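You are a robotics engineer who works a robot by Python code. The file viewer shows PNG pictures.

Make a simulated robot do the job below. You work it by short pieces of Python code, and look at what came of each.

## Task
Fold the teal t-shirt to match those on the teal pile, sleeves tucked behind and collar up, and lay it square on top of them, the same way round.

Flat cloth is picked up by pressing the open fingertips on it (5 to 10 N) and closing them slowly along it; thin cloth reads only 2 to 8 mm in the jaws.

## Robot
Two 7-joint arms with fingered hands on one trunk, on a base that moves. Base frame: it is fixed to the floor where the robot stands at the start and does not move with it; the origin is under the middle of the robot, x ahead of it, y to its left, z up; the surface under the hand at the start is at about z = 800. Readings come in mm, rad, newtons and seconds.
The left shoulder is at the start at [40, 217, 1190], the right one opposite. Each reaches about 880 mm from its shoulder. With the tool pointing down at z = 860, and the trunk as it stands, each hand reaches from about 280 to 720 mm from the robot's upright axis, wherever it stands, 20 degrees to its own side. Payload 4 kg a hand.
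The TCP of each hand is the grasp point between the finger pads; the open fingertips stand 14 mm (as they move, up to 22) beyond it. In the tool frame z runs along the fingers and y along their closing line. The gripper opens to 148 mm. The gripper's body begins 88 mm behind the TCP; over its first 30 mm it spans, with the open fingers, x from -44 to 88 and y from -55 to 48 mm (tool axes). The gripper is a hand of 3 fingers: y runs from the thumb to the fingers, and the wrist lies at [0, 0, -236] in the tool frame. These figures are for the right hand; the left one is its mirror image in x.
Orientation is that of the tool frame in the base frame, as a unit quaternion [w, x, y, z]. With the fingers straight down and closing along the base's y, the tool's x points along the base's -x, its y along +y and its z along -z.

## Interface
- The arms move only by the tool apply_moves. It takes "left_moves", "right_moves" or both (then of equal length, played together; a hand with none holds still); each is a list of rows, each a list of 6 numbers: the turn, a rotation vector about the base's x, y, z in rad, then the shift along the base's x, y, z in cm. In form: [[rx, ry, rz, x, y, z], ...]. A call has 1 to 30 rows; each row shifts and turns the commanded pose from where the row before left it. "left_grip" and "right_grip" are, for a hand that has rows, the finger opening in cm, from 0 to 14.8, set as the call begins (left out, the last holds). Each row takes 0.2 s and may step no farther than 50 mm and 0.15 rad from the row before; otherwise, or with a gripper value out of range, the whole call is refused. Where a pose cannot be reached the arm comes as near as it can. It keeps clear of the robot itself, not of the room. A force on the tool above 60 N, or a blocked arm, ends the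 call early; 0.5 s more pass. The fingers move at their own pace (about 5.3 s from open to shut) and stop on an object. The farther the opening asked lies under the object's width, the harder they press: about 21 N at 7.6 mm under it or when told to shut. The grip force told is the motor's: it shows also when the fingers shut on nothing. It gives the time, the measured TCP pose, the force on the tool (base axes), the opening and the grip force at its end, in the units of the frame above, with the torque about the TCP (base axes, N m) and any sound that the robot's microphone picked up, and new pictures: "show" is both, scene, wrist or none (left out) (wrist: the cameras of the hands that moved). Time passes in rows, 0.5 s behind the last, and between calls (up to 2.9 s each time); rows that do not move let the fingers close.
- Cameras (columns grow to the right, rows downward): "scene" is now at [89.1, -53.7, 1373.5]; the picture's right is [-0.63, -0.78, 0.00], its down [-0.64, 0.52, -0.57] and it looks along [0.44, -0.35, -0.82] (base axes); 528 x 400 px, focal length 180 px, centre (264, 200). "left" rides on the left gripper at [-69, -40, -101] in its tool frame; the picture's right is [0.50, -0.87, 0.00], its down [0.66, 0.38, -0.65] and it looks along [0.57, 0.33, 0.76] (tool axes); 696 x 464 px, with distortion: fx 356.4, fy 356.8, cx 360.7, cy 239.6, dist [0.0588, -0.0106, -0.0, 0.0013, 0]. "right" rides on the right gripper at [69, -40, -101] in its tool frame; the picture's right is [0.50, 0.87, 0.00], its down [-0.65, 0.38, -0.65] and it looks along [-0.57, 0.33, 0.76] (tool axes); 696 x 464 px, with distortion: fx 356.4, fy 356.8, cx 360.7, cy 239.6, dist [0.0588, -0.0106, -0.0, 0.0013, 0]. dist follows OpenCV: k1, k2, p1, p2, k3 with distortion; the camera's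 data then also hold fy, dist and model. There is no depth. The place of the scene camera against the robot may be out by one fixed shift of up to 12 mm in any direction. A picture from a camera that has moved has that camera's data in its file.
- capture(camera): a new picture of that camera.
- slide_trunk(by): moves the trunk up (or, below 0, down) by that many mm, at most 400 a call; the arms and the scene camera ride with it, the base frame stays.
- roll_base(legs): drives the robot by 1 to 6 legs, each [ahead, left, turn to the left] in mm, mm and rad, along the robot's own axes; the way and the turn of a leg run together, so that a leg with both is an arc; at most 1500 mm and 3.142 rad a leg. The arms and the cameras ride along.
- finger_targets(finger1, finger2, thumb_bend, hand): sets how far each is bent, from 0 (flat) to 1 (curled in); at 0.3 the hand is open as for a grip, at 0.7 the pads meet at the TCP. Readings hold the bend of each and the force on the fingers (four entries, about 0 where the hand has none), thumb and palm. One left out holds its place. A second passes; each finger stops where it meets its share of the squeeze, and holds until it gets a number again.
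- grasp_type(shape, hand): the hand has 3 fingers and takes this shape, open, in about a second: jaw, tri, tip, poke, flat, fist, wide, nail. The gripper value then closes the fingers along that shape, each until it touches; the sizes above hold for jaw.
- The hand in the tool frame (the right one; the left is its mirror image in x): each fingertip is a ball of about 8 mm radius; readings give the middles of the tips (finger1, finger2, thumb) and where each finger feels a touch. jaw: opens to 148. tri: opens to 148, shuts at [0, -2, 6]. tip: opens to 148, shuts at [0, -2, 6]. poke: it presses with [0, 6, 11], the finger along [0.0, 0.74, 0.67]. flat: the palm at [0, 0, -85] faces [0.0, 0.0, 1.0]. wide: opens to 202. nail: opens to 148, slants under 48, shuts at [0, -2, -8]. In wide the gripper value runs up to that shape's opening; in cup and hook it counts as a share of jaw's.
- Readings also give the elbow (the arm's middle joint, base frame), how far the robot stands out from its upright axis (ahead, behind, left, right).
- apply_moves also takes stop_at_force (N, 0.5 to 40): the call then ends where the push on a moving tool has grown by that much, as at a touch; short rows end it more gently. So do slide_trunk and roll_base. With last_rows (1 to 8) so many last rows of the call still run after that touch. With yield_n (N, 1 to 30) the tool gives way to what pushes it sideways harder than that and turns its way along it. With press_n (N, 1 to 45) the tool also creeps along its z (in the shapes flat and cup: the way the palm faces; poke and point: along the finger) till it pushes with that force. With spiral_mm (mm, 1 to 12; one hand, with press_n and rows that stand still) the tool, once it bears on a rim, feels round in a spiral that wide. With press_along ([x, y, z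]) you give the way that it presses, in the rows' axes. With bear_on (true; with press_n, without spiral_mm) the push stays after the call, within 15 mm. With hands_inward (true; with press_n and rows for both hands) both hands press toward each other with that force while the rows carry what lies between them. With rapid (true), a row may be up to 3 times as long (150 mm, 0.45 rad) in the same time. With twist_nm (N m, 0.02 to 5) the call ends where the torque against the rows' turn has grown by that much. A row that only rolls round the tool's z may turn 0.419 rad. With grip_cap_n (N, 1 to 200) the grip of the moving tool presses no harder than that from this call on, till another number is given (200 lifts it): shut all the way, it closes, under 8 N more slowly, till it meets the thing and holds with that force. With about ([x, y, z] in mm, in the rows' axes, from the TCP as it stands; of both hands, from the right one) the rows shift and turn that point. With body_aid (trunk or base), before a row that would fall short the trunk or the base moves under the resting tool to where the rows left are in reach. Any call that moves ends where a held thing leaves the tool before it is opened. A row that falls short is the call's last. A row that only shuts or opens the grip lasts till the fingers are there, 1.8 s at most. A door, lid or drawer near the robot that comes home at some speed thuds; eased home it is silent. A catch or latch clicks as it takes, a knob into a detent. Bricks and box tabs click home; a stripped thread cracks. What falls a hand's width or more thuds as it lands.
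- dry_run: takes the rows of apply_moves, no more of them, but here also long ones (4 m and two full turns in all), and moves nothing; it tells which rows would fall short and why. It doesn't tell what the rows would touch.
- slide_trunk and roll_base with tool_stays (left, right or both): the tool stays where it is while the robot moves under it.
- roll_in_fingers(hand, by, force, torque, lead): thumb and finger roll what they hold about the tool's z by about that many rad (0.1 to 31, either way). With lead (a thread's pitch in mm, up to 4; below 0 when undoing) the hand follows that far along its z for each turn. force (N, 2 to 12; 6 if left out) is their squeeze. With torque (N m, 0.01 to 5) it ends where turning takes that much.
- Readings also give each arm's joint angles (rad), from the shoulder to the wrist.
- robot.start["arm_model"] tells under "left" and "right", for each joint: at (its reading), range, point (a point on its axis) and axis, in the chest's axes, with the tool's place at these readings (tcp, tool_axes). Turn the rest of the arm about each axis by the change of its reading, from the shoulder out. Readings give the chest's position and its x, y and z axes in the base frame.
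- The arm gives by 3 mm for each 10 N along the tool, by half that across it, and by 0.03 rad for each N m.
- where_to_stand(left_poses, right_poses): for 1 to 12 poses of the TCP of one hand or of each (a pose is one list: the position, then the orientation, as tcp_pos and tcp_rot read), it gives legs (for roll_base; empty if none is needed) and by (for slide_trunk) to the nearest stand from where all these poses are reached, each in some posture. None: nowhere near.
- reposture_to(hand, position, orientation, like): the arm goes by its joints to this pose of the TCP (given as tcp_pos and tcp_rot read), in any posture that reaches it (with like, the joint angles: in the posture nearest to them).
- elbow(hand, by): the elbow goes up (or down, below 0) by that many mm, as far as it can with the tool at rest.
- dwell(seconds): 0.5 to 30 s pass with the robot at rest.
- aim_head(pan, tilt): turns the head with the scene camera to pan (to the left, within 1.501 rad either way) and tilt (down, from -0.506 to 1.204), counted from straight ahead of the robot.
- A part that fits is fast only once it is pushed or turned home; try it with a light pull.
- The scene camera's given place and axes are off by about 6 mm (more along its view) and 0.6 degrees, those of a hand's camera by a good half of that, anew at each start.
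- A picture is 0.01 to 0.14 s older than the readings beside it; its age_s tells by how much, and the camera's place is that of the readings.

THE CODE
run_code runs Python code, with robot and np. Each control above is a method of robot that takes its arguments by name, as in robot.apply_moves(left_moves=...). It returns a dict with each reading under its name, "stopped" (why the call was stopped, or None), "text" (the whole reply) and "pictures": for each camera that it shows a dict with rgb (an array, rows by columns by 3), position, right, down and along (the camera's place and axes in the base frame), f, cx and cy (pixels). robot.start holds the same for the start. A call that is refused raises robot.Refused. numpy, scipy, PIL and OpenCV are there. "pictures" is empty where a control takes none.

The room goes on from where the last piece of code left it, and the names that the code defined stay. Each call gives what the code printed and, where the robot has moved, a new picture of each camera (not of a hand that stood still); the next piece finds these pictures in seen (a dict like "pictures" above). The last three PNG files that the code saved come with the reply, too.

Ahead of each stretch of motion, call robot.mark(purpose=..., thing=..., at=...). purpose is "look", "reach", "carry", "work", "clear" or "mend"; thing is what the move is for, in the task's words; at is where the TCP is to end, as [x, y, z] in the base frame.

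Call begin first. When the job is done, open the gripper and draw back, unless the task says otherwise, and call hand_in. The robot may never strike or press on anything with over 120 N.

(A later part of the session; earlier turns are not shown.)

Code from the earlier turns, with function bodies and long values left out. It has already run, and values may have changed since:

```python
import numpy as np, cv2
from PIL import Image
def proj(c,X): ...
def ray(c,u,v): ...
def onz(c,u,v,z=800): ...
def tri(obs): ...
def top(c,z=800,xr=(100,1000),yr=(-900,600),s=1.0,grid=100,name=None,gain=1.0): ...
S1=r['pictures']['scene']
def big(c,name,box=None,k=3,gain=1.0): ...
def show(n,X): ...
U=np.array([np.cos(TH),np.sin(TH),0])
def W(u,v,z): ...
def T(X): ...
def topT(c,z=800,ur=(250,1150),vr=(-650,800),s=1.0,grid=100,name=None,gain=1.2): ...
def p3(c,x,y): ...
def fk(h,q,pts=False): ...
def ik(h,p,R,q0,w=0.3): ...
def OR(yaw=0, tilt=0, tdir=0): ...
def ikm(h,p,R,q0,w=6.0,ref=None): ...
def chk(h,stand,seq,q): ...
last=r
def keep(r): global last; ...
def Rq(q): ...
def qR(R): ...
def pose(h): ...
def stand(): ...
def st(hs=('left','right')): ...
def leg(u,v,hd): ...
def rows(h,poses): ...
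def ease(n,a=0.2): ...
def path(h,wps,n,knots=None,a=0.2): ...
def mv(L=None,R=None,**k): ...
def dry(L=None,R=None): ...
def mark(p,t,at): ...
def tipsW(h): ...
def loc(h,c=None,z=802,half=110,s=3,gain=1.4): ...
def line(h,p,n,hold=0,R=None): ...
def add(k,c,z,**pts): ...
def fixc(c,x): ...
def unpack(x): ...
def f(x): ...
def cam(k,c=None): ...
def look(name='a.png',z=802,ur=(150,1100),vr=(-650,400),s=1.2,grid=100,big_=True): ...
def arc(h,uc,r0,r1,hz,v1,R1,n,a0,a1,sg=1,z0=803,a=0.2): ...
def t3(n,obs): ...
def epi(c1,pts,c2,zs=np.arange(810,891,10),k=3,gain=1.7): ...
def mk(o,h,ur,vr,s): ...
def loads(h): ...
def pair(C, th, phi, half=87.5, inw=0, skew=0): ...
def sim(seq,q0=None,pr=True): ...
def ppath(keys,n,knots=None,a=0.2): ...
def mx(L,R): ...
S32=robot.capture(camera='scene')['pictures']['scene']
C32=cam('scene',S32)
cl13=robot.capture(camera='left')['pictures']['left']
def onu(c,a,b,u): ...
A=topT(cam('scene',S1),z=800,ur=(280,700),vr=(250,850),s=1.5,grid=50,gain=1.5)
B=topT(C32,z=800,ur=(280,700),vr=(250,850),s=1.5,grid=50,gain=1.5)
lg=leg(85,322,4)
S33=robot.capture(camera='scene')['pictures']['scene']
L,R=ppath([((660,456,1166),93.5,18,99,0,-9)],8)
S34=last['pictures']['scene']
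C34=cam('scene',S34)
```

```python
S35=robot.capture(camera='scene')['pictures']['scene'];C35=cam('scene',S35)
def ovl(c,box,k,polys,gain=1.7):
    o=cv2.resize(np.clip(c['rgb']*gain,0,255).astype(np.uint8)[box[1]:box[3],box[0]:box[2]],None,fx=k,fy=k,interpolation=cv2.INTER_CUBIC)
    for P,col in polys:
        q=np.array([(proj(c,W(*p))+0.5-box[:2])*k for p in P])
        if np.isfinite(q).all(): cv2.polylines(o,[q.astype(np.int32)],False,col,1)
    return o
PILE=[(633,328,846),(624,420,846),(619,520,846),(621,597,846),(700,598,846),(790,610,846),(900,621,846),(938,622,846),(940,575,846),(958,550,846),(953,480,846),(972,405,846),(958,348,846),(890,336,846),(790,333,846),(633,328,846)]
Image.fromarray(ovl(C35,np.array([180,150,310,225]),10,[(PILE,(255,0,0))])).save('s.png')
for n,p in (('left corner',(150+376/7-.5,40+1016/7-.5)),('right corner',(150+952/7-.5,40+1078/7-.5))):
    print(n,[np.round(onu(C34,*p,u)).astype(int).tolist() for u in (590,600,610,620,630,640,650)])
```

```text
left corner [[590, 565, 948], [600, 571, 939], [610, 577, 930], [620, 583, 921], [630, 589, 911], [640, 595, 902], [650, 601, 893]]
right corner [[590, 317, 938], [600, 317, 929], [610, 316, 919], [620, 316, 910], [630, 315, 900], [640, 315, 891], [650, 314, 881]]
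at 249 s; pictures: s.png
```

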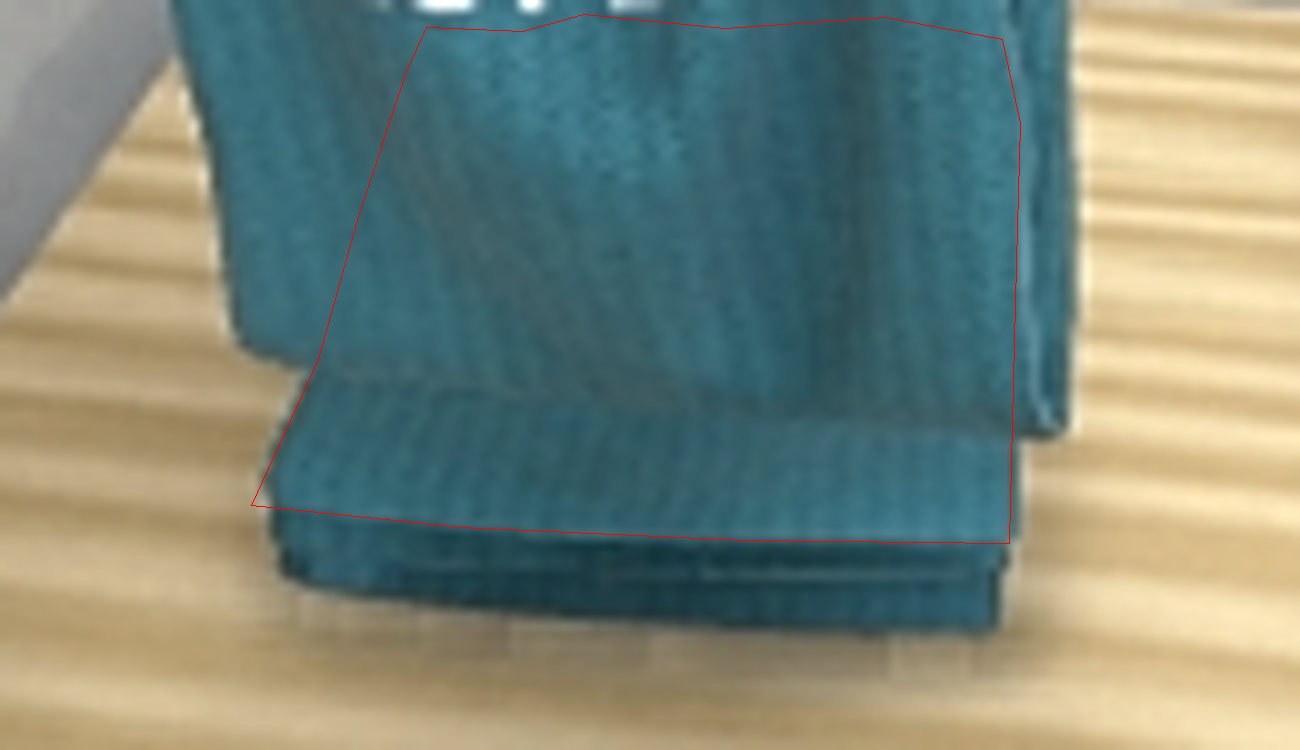

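```python
mark('carry','teal t-shirt',(660,457,1115))
keep(robot.slide_trunk(by=-50));st()
S36=robot.capture(camera='scene')['pictures']['scene'];C36=cam('scene',S36)
Image.fromarray(ovl(C36,np.array([180,150,310,225]),10,[(PILE,(255,0,0))])).save('s.png')
```

```text
t 250.6 stopped None stand [  83.8  328.4    3.8 1049.2]
left [ 654.1  556.3 1108.1] F [-0.5, -1.0, 0.7] gap 14.9 grip 20.9 q [ 2.14  0.58 -1.66  1.22 -1.77  1.96 -1.61] elb [ 369.  737. 1222.]
   tips [[-9.2, 2.8, 3.9], [10.1, 7.3, 2.5], [-0.3, -11.1, 3.9]] ff [0.0, 0.0, 0.1, 0.0, 0.1, 0.1]
right [ 666.5  358.3 1125.6] F [0.8, 1.0, -1.1] gap 19.0 grip 21.1 q [ 2.18  0.23 -1.67  1.17 -1.68  1.75 -1.18] elb [ 440.   77. 1256.]
   tips [[6.0, 7.1, 1.5], [-11.7, 2.5, 2.7], [0.5, -14.0, 3.1]] ff [0.1, 0.0, 0.0, 0.0, 0.1, 0.0]
at 251 s; pictures: scene, right, left, s.png
```

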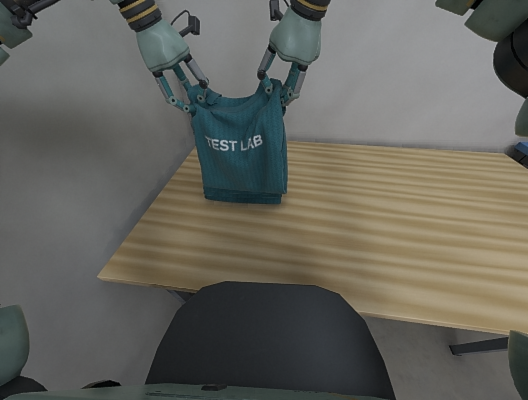

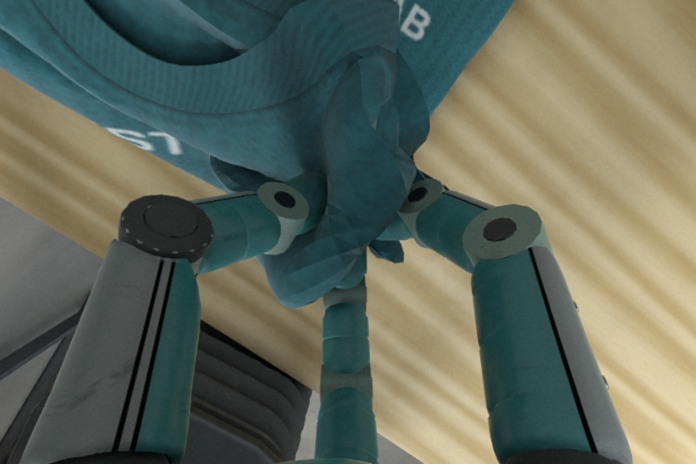

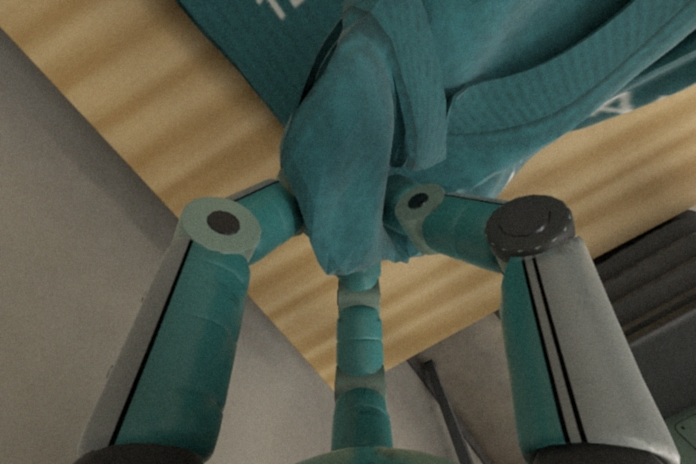

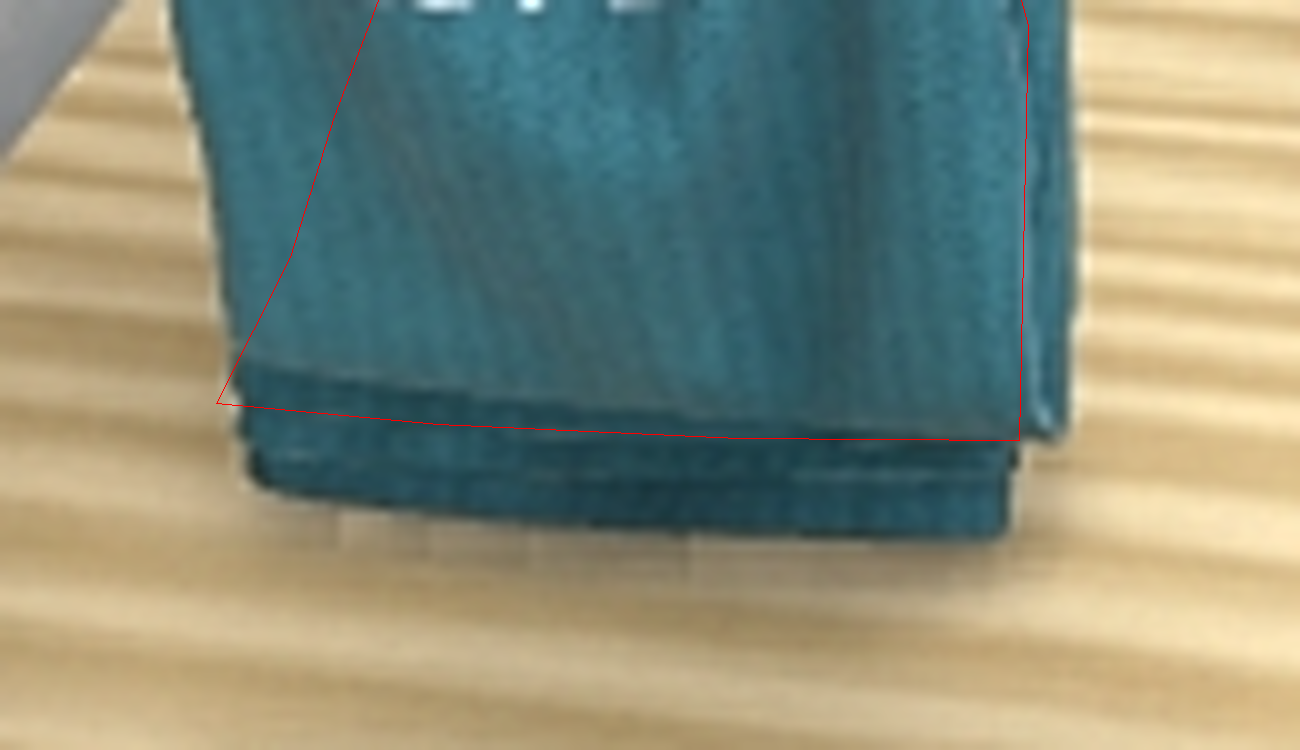

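```python
TA=np.radians(3.5);FW=np.array([np.cos(TA),np.sin(TA),0]);LF=np.array([-np.sin(TA),np.cos(TA),0])
def lay(C,phi,half=100,dz=0,df=0,inw=0):
    P=pair(C,93.5,phi,half,inw,dz)
    return {'left':(P['left'][0]+df*FW,P['left'][1]),'right':(P['right'][0]-df*FW,P['right'][1])}
def lpath(keys,n,knots=None,a=0.2):
    Ps=[lay(*k) for k in keys]
    return [path(h,[P[h] for P in Ps],n,knots=knots,a=a) for h in ('left','right')]
mark('carry','teal t-shirt',(700,471,1064))
L,R=lpath([((665,467,1110),18,100,-12,0),((668,468.5,1099),18,100,-13,0),((676,469,1087),18.5,100,-13,-1),((700,470.5,1063),20,100,-12.5,-3)],14,knots=[0,3,5,7,12]);mx(L,R)
mv(L,R,show='scene');st()
S37=last['pictures']['scene'];C37=cam('scene',S37)
Image.fromarray(ovl(C37,np.array([175,90,315,225]),9,[(PILE,(255,0,0))])).save('s.png')
```

```text
max row [0.005, 0.71, 0.005, 0.8]
t 254.5 stopped None stand [  83.8  328.4    3.8 1049.2]
left [ 691.2  570.  1049.1] F [-0.4, -1.2, 0.3] gap 14.9 grip 21.1 q [ 2.02  0.6  -1.65  1.21 -1.79  1.81 -1.6 ] elb [ 385.  743. 1186.]
   tips [[-9.2, 2.8, 3.9], [10.1, 7.3, 2.5], [-0.3, -11.1, 3.9]] ff [0.0, 0.0, 0.0, 0.0, 0.0, 0.1]
right [ 709.4  371.5 1075.1] F [0.5, 1.1, -0.8] gap 19.0 grip 20.7 q [ 2.08  0.2  -1.68  1.12 -1.73  1.62 -1.16] elb [ 461.   91. 1223.]
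   tips [[6.0, 7.1, 1.5], [-11.7, 2.5, 2.7], [0.5, -14.0, 3.1]] ff [0.1, 0.0, 0.0, 0.0, 0.1, 0.0]
at 255 s; pictures: scene, right, left, s.png
```

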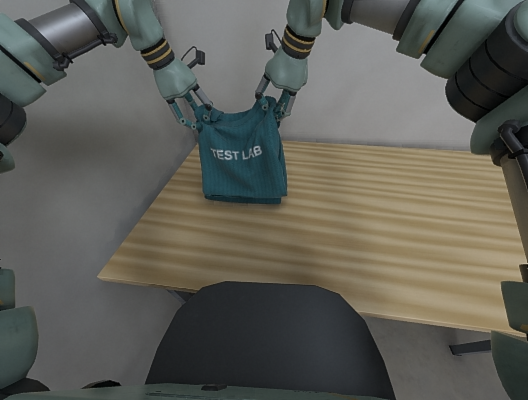

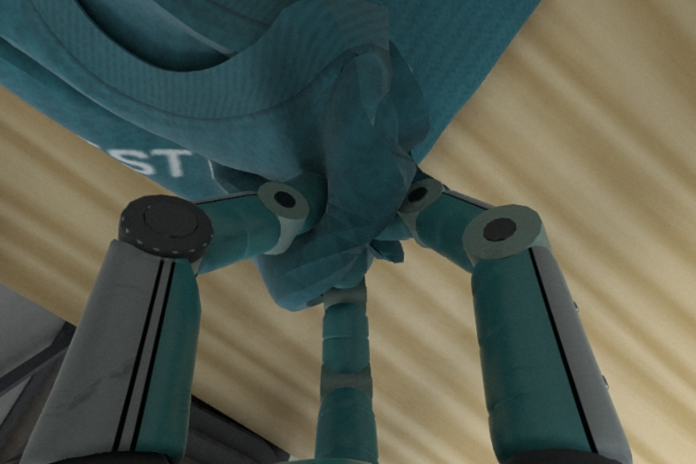

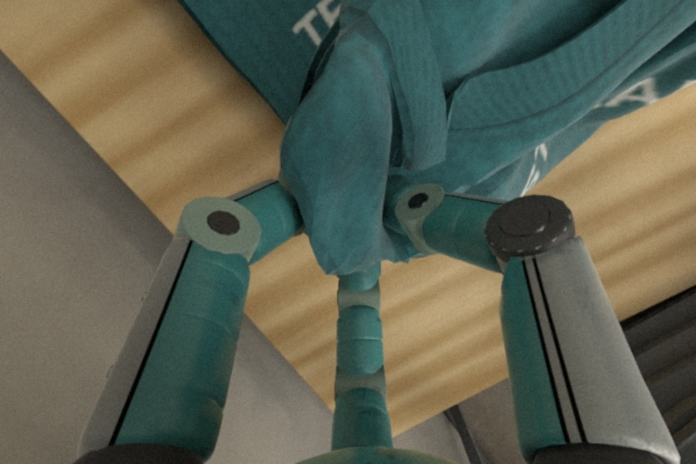

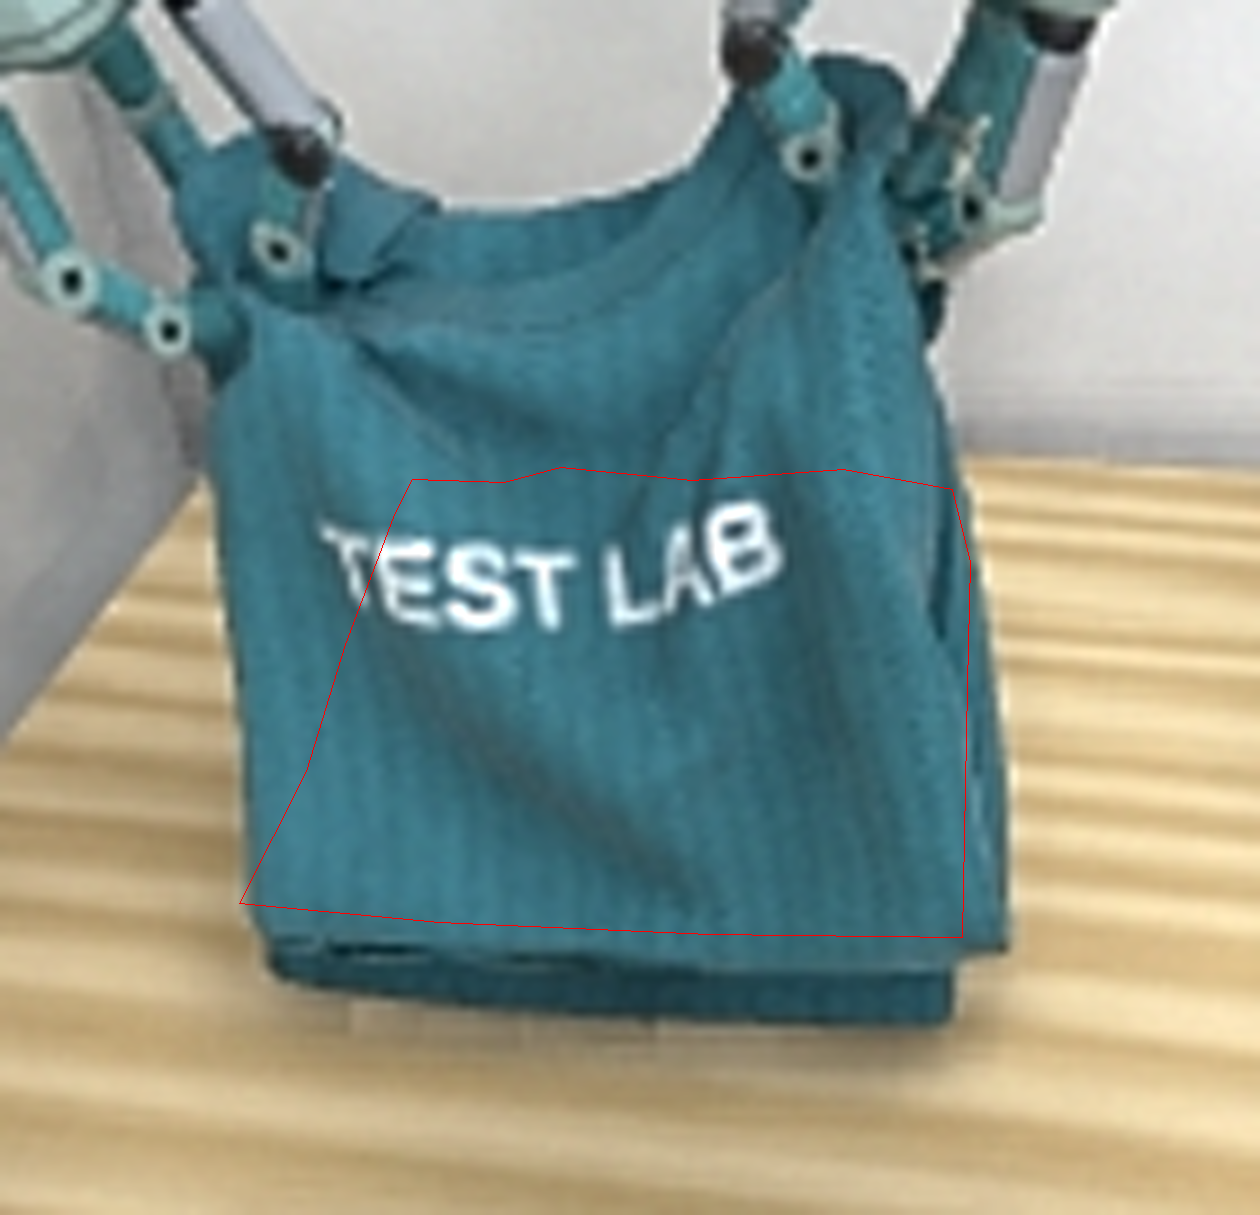

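```python
S37=robot.capture(camera='scene')['pictures']['scene'];C37=cam('scene',S37)
for n,p in (('left',(175+272/9-.5,90+938/9-.5)),('mid',(175+640/9-.5,90+958/9-.5)),('right',(175+1008/9-.5,90+951/9-.5))):
    print(n,[np.round(T(onz(C37,*p,z))).astype(int).tolist() for z in (830,840,850,860)])
Image.fromarray(ovl(C37,np.array([190,165,300,215]),13,[(PILE,(255,0,0))],gain=2.0)).save('s.png')
```

```text
left [[620, 588, 830], [610, 582, 840], [600, 576, 850], [590, 570, 860]]
mid [[625, 447, 830], [615, 445, 840], [605, 442, 850], [595, 440, 860]]
right [[644, 310, 830], [634, 311, 840], [624, 312, 850], [613, 312, 860]]
at 255 s; pictures: s.png
```

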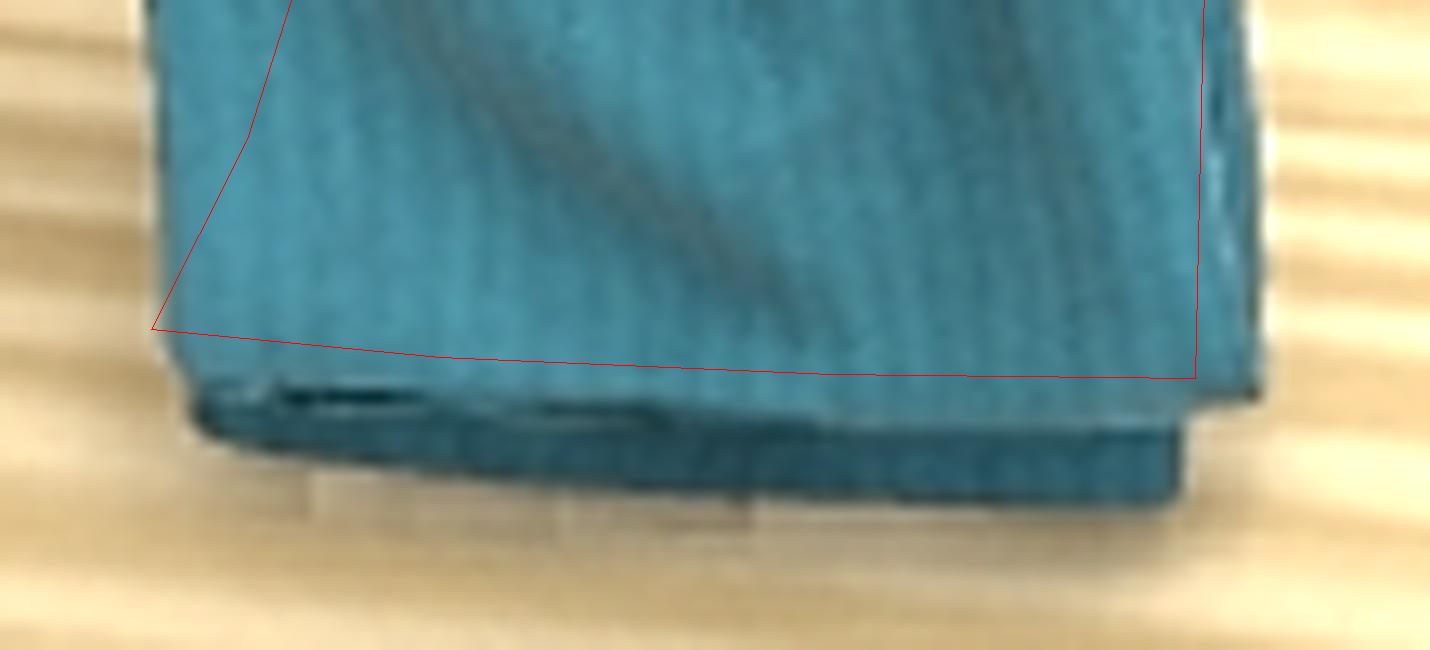

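```python
mark('carry','teal t-shirt',(738,478,1062))
L,R=lpath([((716,476,1065),20.5,100,-8,-2),((738,479,1061),22,100,-6,-2.5)],7,knots=[0,1,2]);mx(L,R)
mv(L,R,show='scene');st()
S38=last['pictures']['scene'];C38=cam('scene',S38)
Image.fromarray(ovl(C38,np.array([175,90,315,225]),9,[(PILE,(255,0,0))])).save('s.png')
```

```text
max row [0.009, 0.77, 0.009, 0.85]
t 256.5 stopped None stand [  83.8  328.4    3.8 1049.2]
left [ 729.4  578.8 1054.8] F [-1.2, -0.9, 0.4] gap 14.7 grip 20.8 q [ 2.    0.52 -1.66  1.01 -1.8   1.79 -1.72] elb [ 400.  718. 1187.]
   tips [[-9.2, 2.8, 3.9], [10.1, 7.3, 2.5], [-0.3, -11.1, 3.9]] ff [0.0, 0.0, 0.0, 0.0, 0.0, 0.1]
right [ 746.8  379.4 1066.9] F [0.0, 1.4, -1.0] gap 19.0 grip 20.9 q [ 2.03  0.13 -1.7   0.94 -1.73  1.59 -1.26] elb [ 469.  118. 1210.]
   tips [[6.0, 7.1, 1.5], [-11.7, 2.5, 2.7], [0.5, -14.0, 3.1]] ff [0.1, 0.1, 0.0, 0.1, 0.0, 0.0]
at 257 s; pictures: scene, right, left, s.png
```

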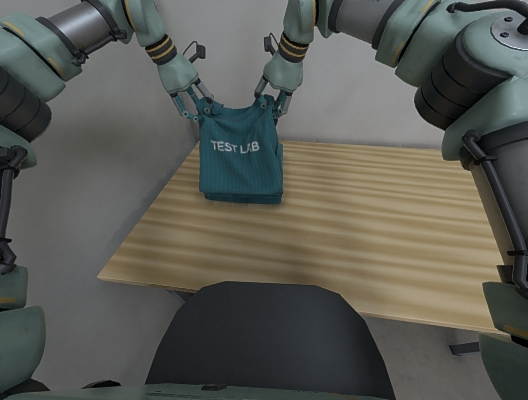

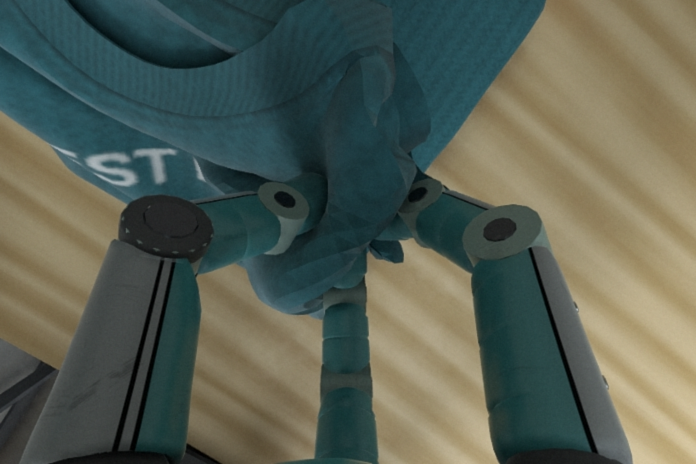

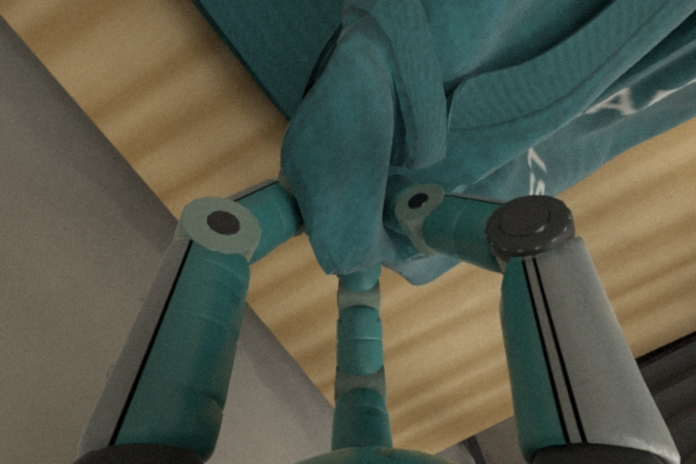

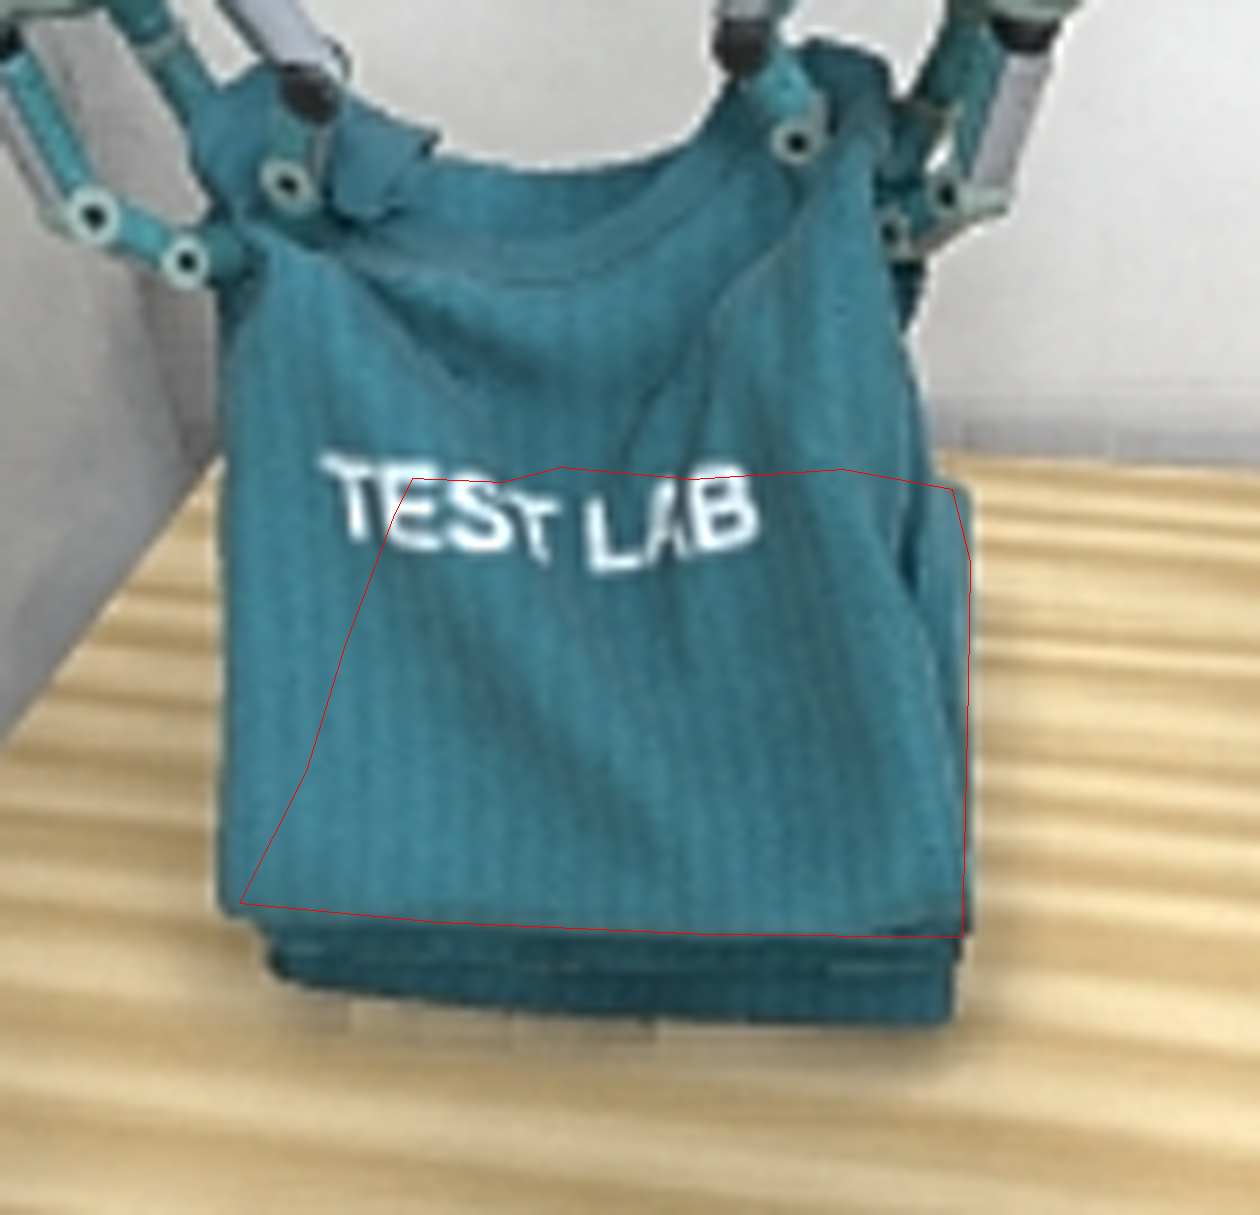

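```python
mark('carry','teal t-shirt',(856,480,912))
L,R=lpath([((784,479,1015),27,101.5,-5,-4),((828,480,957),34,103,-3,-5.5),((854,480,912),39,104,-1.5,-6.5)],14,knots=[0,65,138,190]);mx(L,R)
dry(L,R)
Ps=lay((880,481,868),44,104,0,-7)
dry(L+[Ps['left']],R+[Ps['right']])
```

```text
max row [0.027, 1.56, 0.027, 1.67]
every row is in reach
left fingertips at the last pose, as now bent (base frame): [[982.0, 319.0, 912.0], [969.0, 329.0, 901.0], [970.0, 309.0, 910.0]]
right fingertips at the last pose, as now bent (base frame): [[944.0, 107.0, 914.0], [932.0, 114.0, 903.0], [941.0, 129.0, 913.0]]
every row is in reach
left fingertips at the last pose, as now bent (base frame): [[1007.0, 313.0, 871.0], [995.0, 322.0, 859.0], [994.0, 303.0, 867.0]]
right fingertips at the last pose, as now bent (base frame): [[969.0, 100.0, 869.0], [958.0, 107.0, 857.0], [967.0, 122.0, 867.0]]
at 257 s; pictures: scene
```

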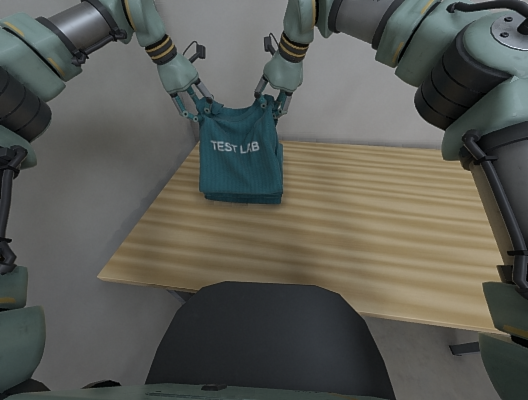

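```python
mv(L,R,show='both');st()
cl14,cr14,S39=[last['pictures'][k] for k in ('left','right','scene')];C39=cam('scene',S39)
Image.fromarray(ovl(C39,np.array([180,105,310,215]),10,[(PILE,(255,0,0))])).save('s.png')
big(cl14,'l.png',k=2,gain=1.6);big(cr14,'r.png',k=2,gain=1.7)
```

```text
t 260.1 stopped None stand [  83.8  328.4    3.8 1049.2]
left [841.6 582.9 910.8] F [-2.2, -1.3, 1.7] gap 14.7 grip 20.7 q [ 1.65  0.48 -1.55  0.93 -1.88  1.19 -1.61] elb [ 436.  708. 1078.]
   tips [[-8.7, 3.3, 4.9], [10.1, 7.3, 2.5], [-0.3, -11.1, 3.9]] ff [0.0, 0.1, 0.0, 0.0, 0.0, 0.1]
right [867.5 376.5 913. ] F [0.4, 2.4, -0.6] gap 19.0 grip 21.2 q [ 1.7   0.09 -1.72  0.81 -1.94  1.02 -1.12] elb [ 503.  132. 1092.]
   tips [[6.0, 7.1, 1.5], [-11.7, 2.5, 2.7], [0.5, -14.0, 3.1]] ff [0.1, 0.0, 0.0, 0.0, 0.0, 0.0]
at 260 s; pictures: scene, right, left, s.png, l.png, r.png
```

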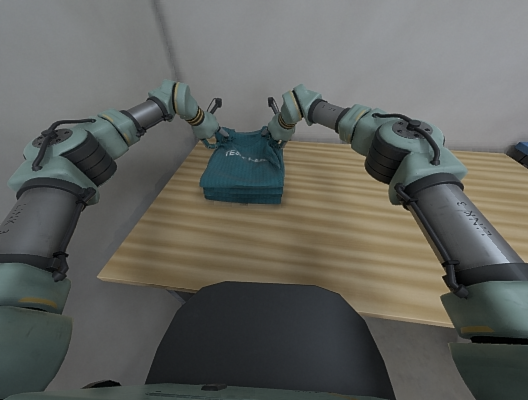

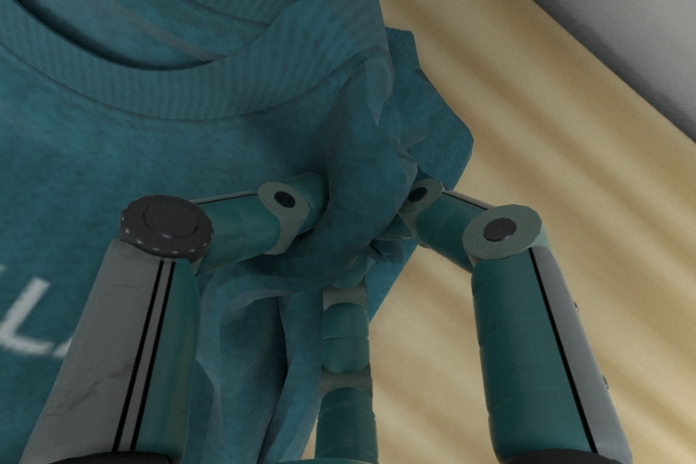

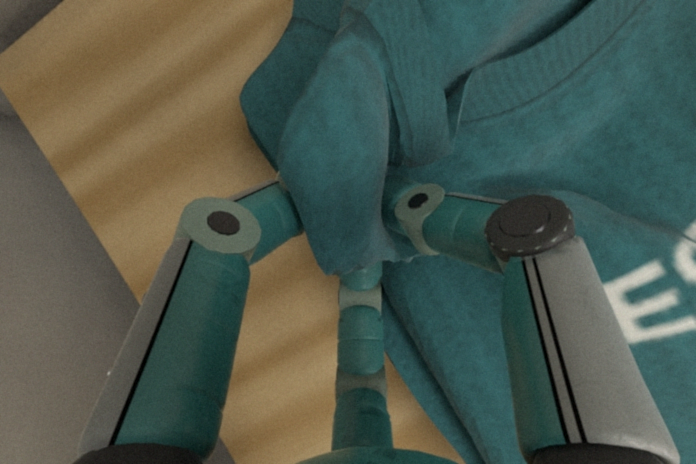

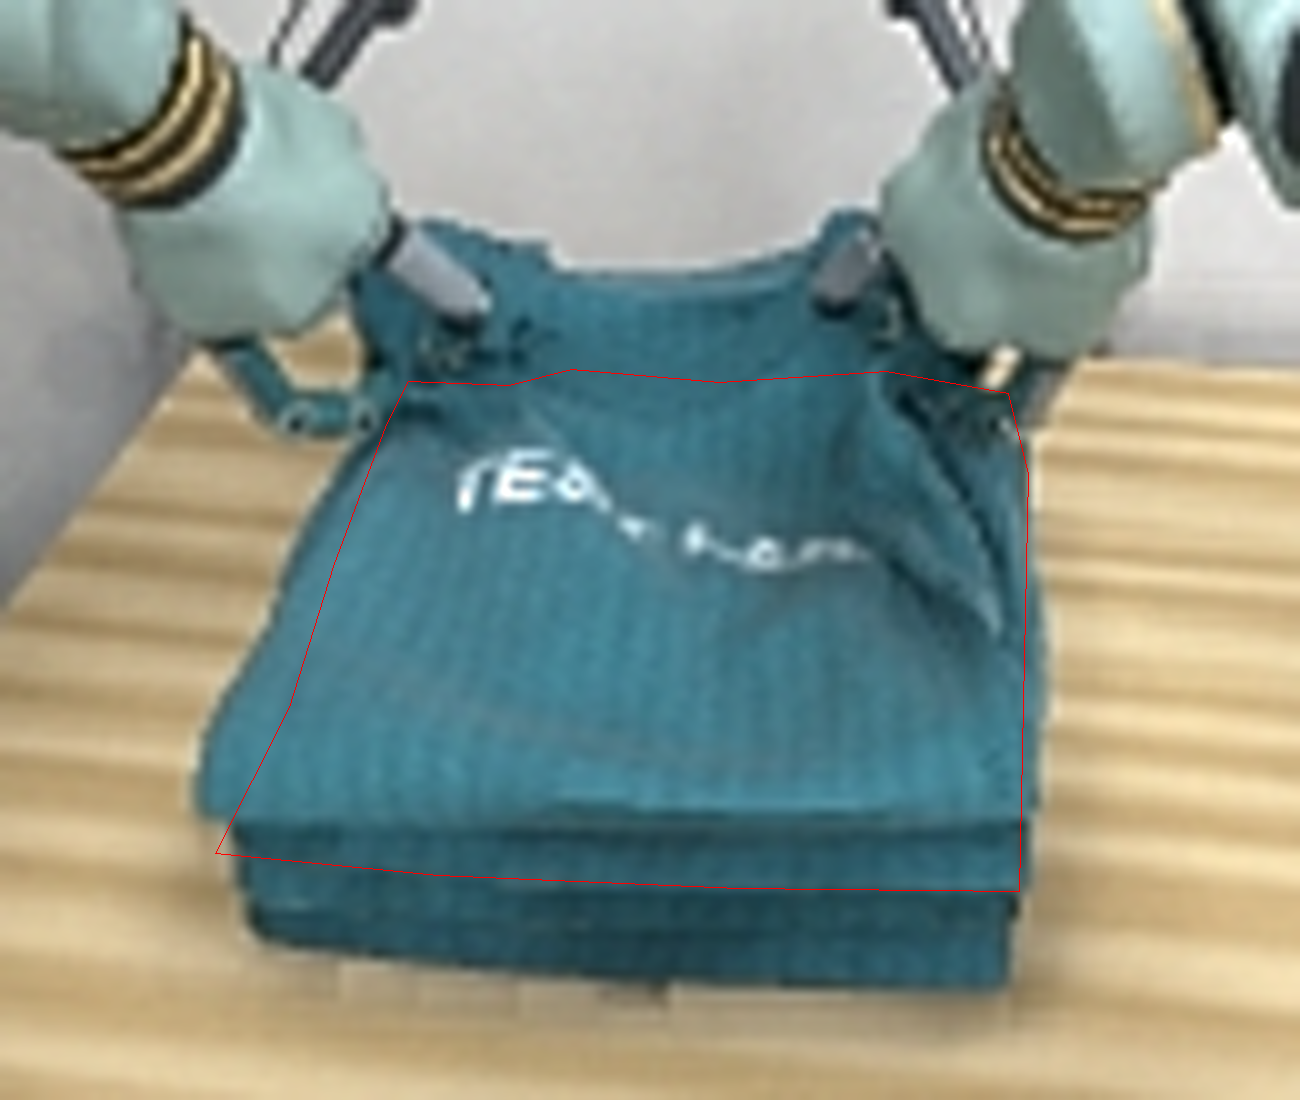

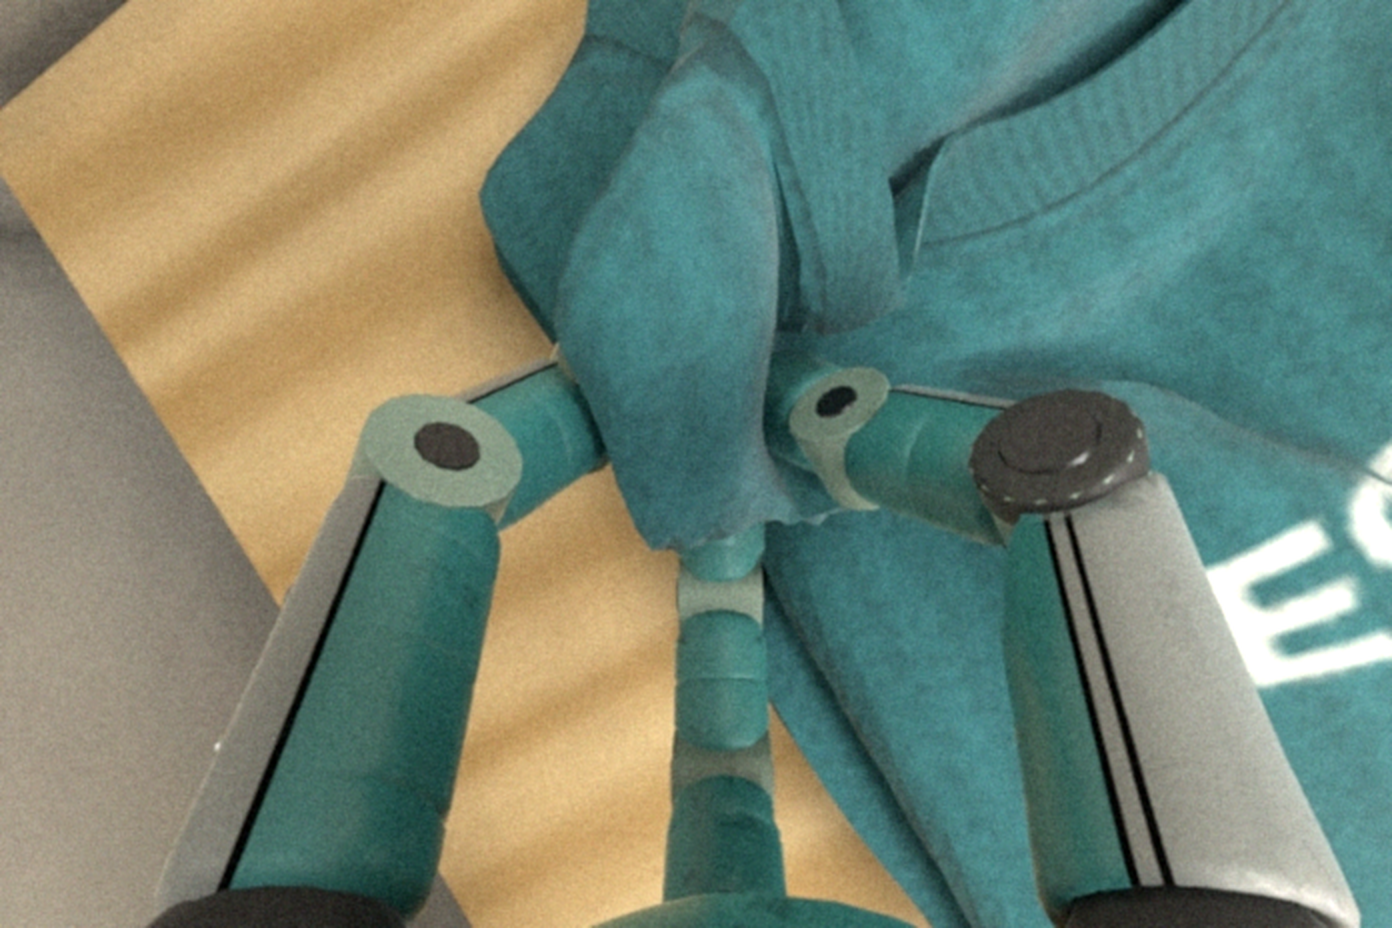

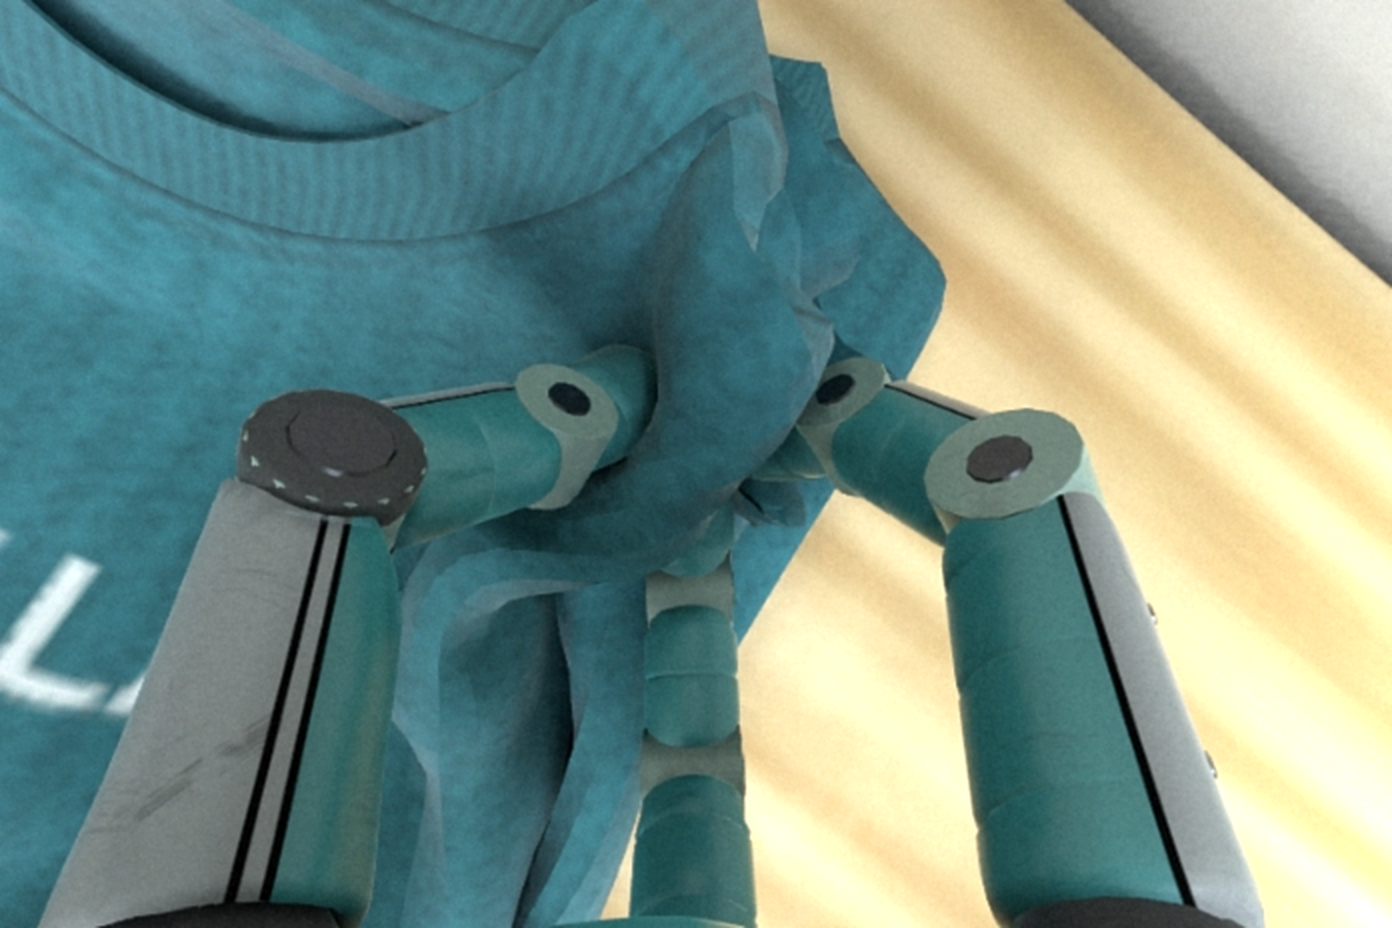

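```python
CL14,CR14=cam('left',cl14),cam('right',cr14)
print('pile far-left corner',np.round(T(onz(CL14,240,100,846))),np.round(T(onz(CL14,240,100,840))),' far-right',np.round(T(onz(CR14,472,138,846))),'neck',np.round(T(onz(CR14,410,32,846))))
o=[]
for z in (880,900):
    A=topT(CL14,z=z,ur=(740,1000),vr=(310,650),s=2.4,grid=50,gain=1.7);B=topT(CR14,z=z,ur=(740,1000),vr=(310,650),s=2.4,grid=50,gain=1.8);o.append(np.hstack([A,B]))
Image.fromarray(np.vstack(o)).save('a.png')
for n,p in (('left',(180+205/10-.5,105+815/10-.5)),('mid',(180+640/10-.5,105+830/10-.5)),('right',(180+1038/10-.5,105+815/10-.5))):
    print(n,[np.round(T(onz(C39,*p,z))).astype(int).tolist() for z in (846,853,860)])
print(last['left_bend'],last['right_bend'])
```

```text
pile far-left corner [939. 614. 846.] [942. 615. 840.]  far-right [956. 344. 846.] neck [980. 408. 846.]
left [[639, 608, 846], [632, 603, 853], [625, 598, 860]]
mid [[649, 458, 846], [641, 456, 853], [633, 454, 860]]
right [[672, 324, 846], [664, 324, 853], [656, 324, 860]]
[0.7, 0.69, 0.67] [0.71, 0.7, 0.65]
at 260 s; pictures: a.png
```

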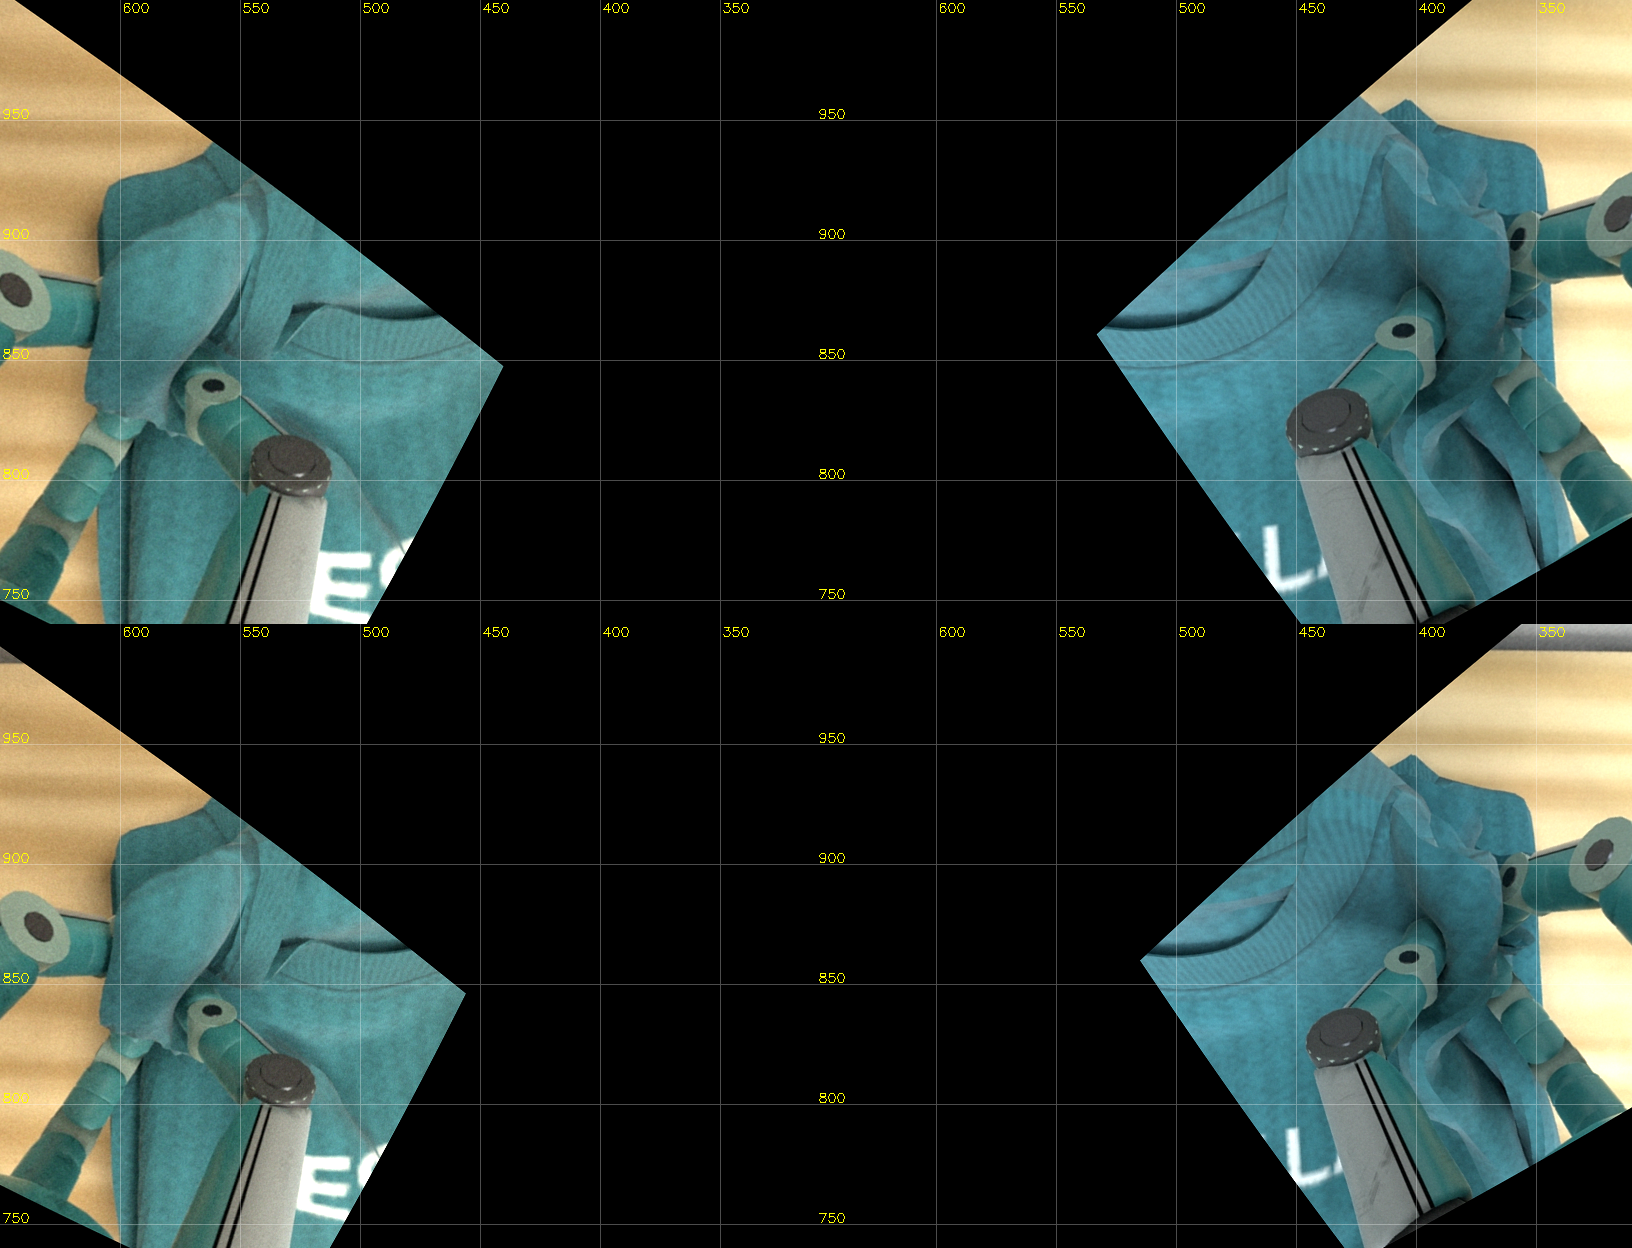

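```python
mark('carry','teal t-shirt',(880,583,885))
keep(robot.finger_targets(finger1=0.74,finger2=0.59,thumb_bend=0.72,hand='left'))
keep(robot.finger_targets(finger1=0.74,finger2=0.59,thumb_bend=0.72,hand='right'));st()
print(last['left_bend'],last['right_bend'])
cl15=robot.capture(camera='left')['pictures']['left'];cr15=robot.capture(camera='right')['pictures']['right'];S40=robot.capture(camera='scene')['pictures']['scene']
Image.fromarray(ovl(cam('scene',S40),np.array([180,105,310,215]),10,[(PILE,(255,0,0))])).save('s.png')
big(cl15,'l.png',k=2,gain=1.6);big(cr15,'r.png',k=2,gain=1.7)
```

```text
t 262.6 stopped None stand [  83.8  328.4    3.8 1049.2]
left [841.6 582.9 910.6] F [-1.6, -1.2, 1.6] gap 2.7 grip 0.0 q [ 1.65  0.48 -1.55  0.93 -1.88  1.19 -1.61] elb [ 436.  708. 1078.]
   tips [[-8.1, 6.4, 5.0], [23.9, 13.3, 5.8], [0.4, -9.4, 5.4]] ff [0.1, 0.0, 0.0, 0.0, 0.0, 0.1]
right [867.4 376.8 913. ] F [0.6, 2.4, -0.2] gap 6.7 grip 0.0 q [ 1.7   0.09 -1.72  0.81 -1.94  1.02 -1.12] elb [ 503.  132. 1092.]
   tips [[6.2, 8.2, 3.8], [-23.4, 13.2, 6.7], [-0.3, -12.2, 8.1]] ff [0.1, 0.0, 0.0, 0.1, 0.1, 0.0]
[0.69, 0.59, 0.7] [0.7, 0.6, 0.69]
at 263 s; pictures: scene, right, left, s.png, l.png, r.png
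```

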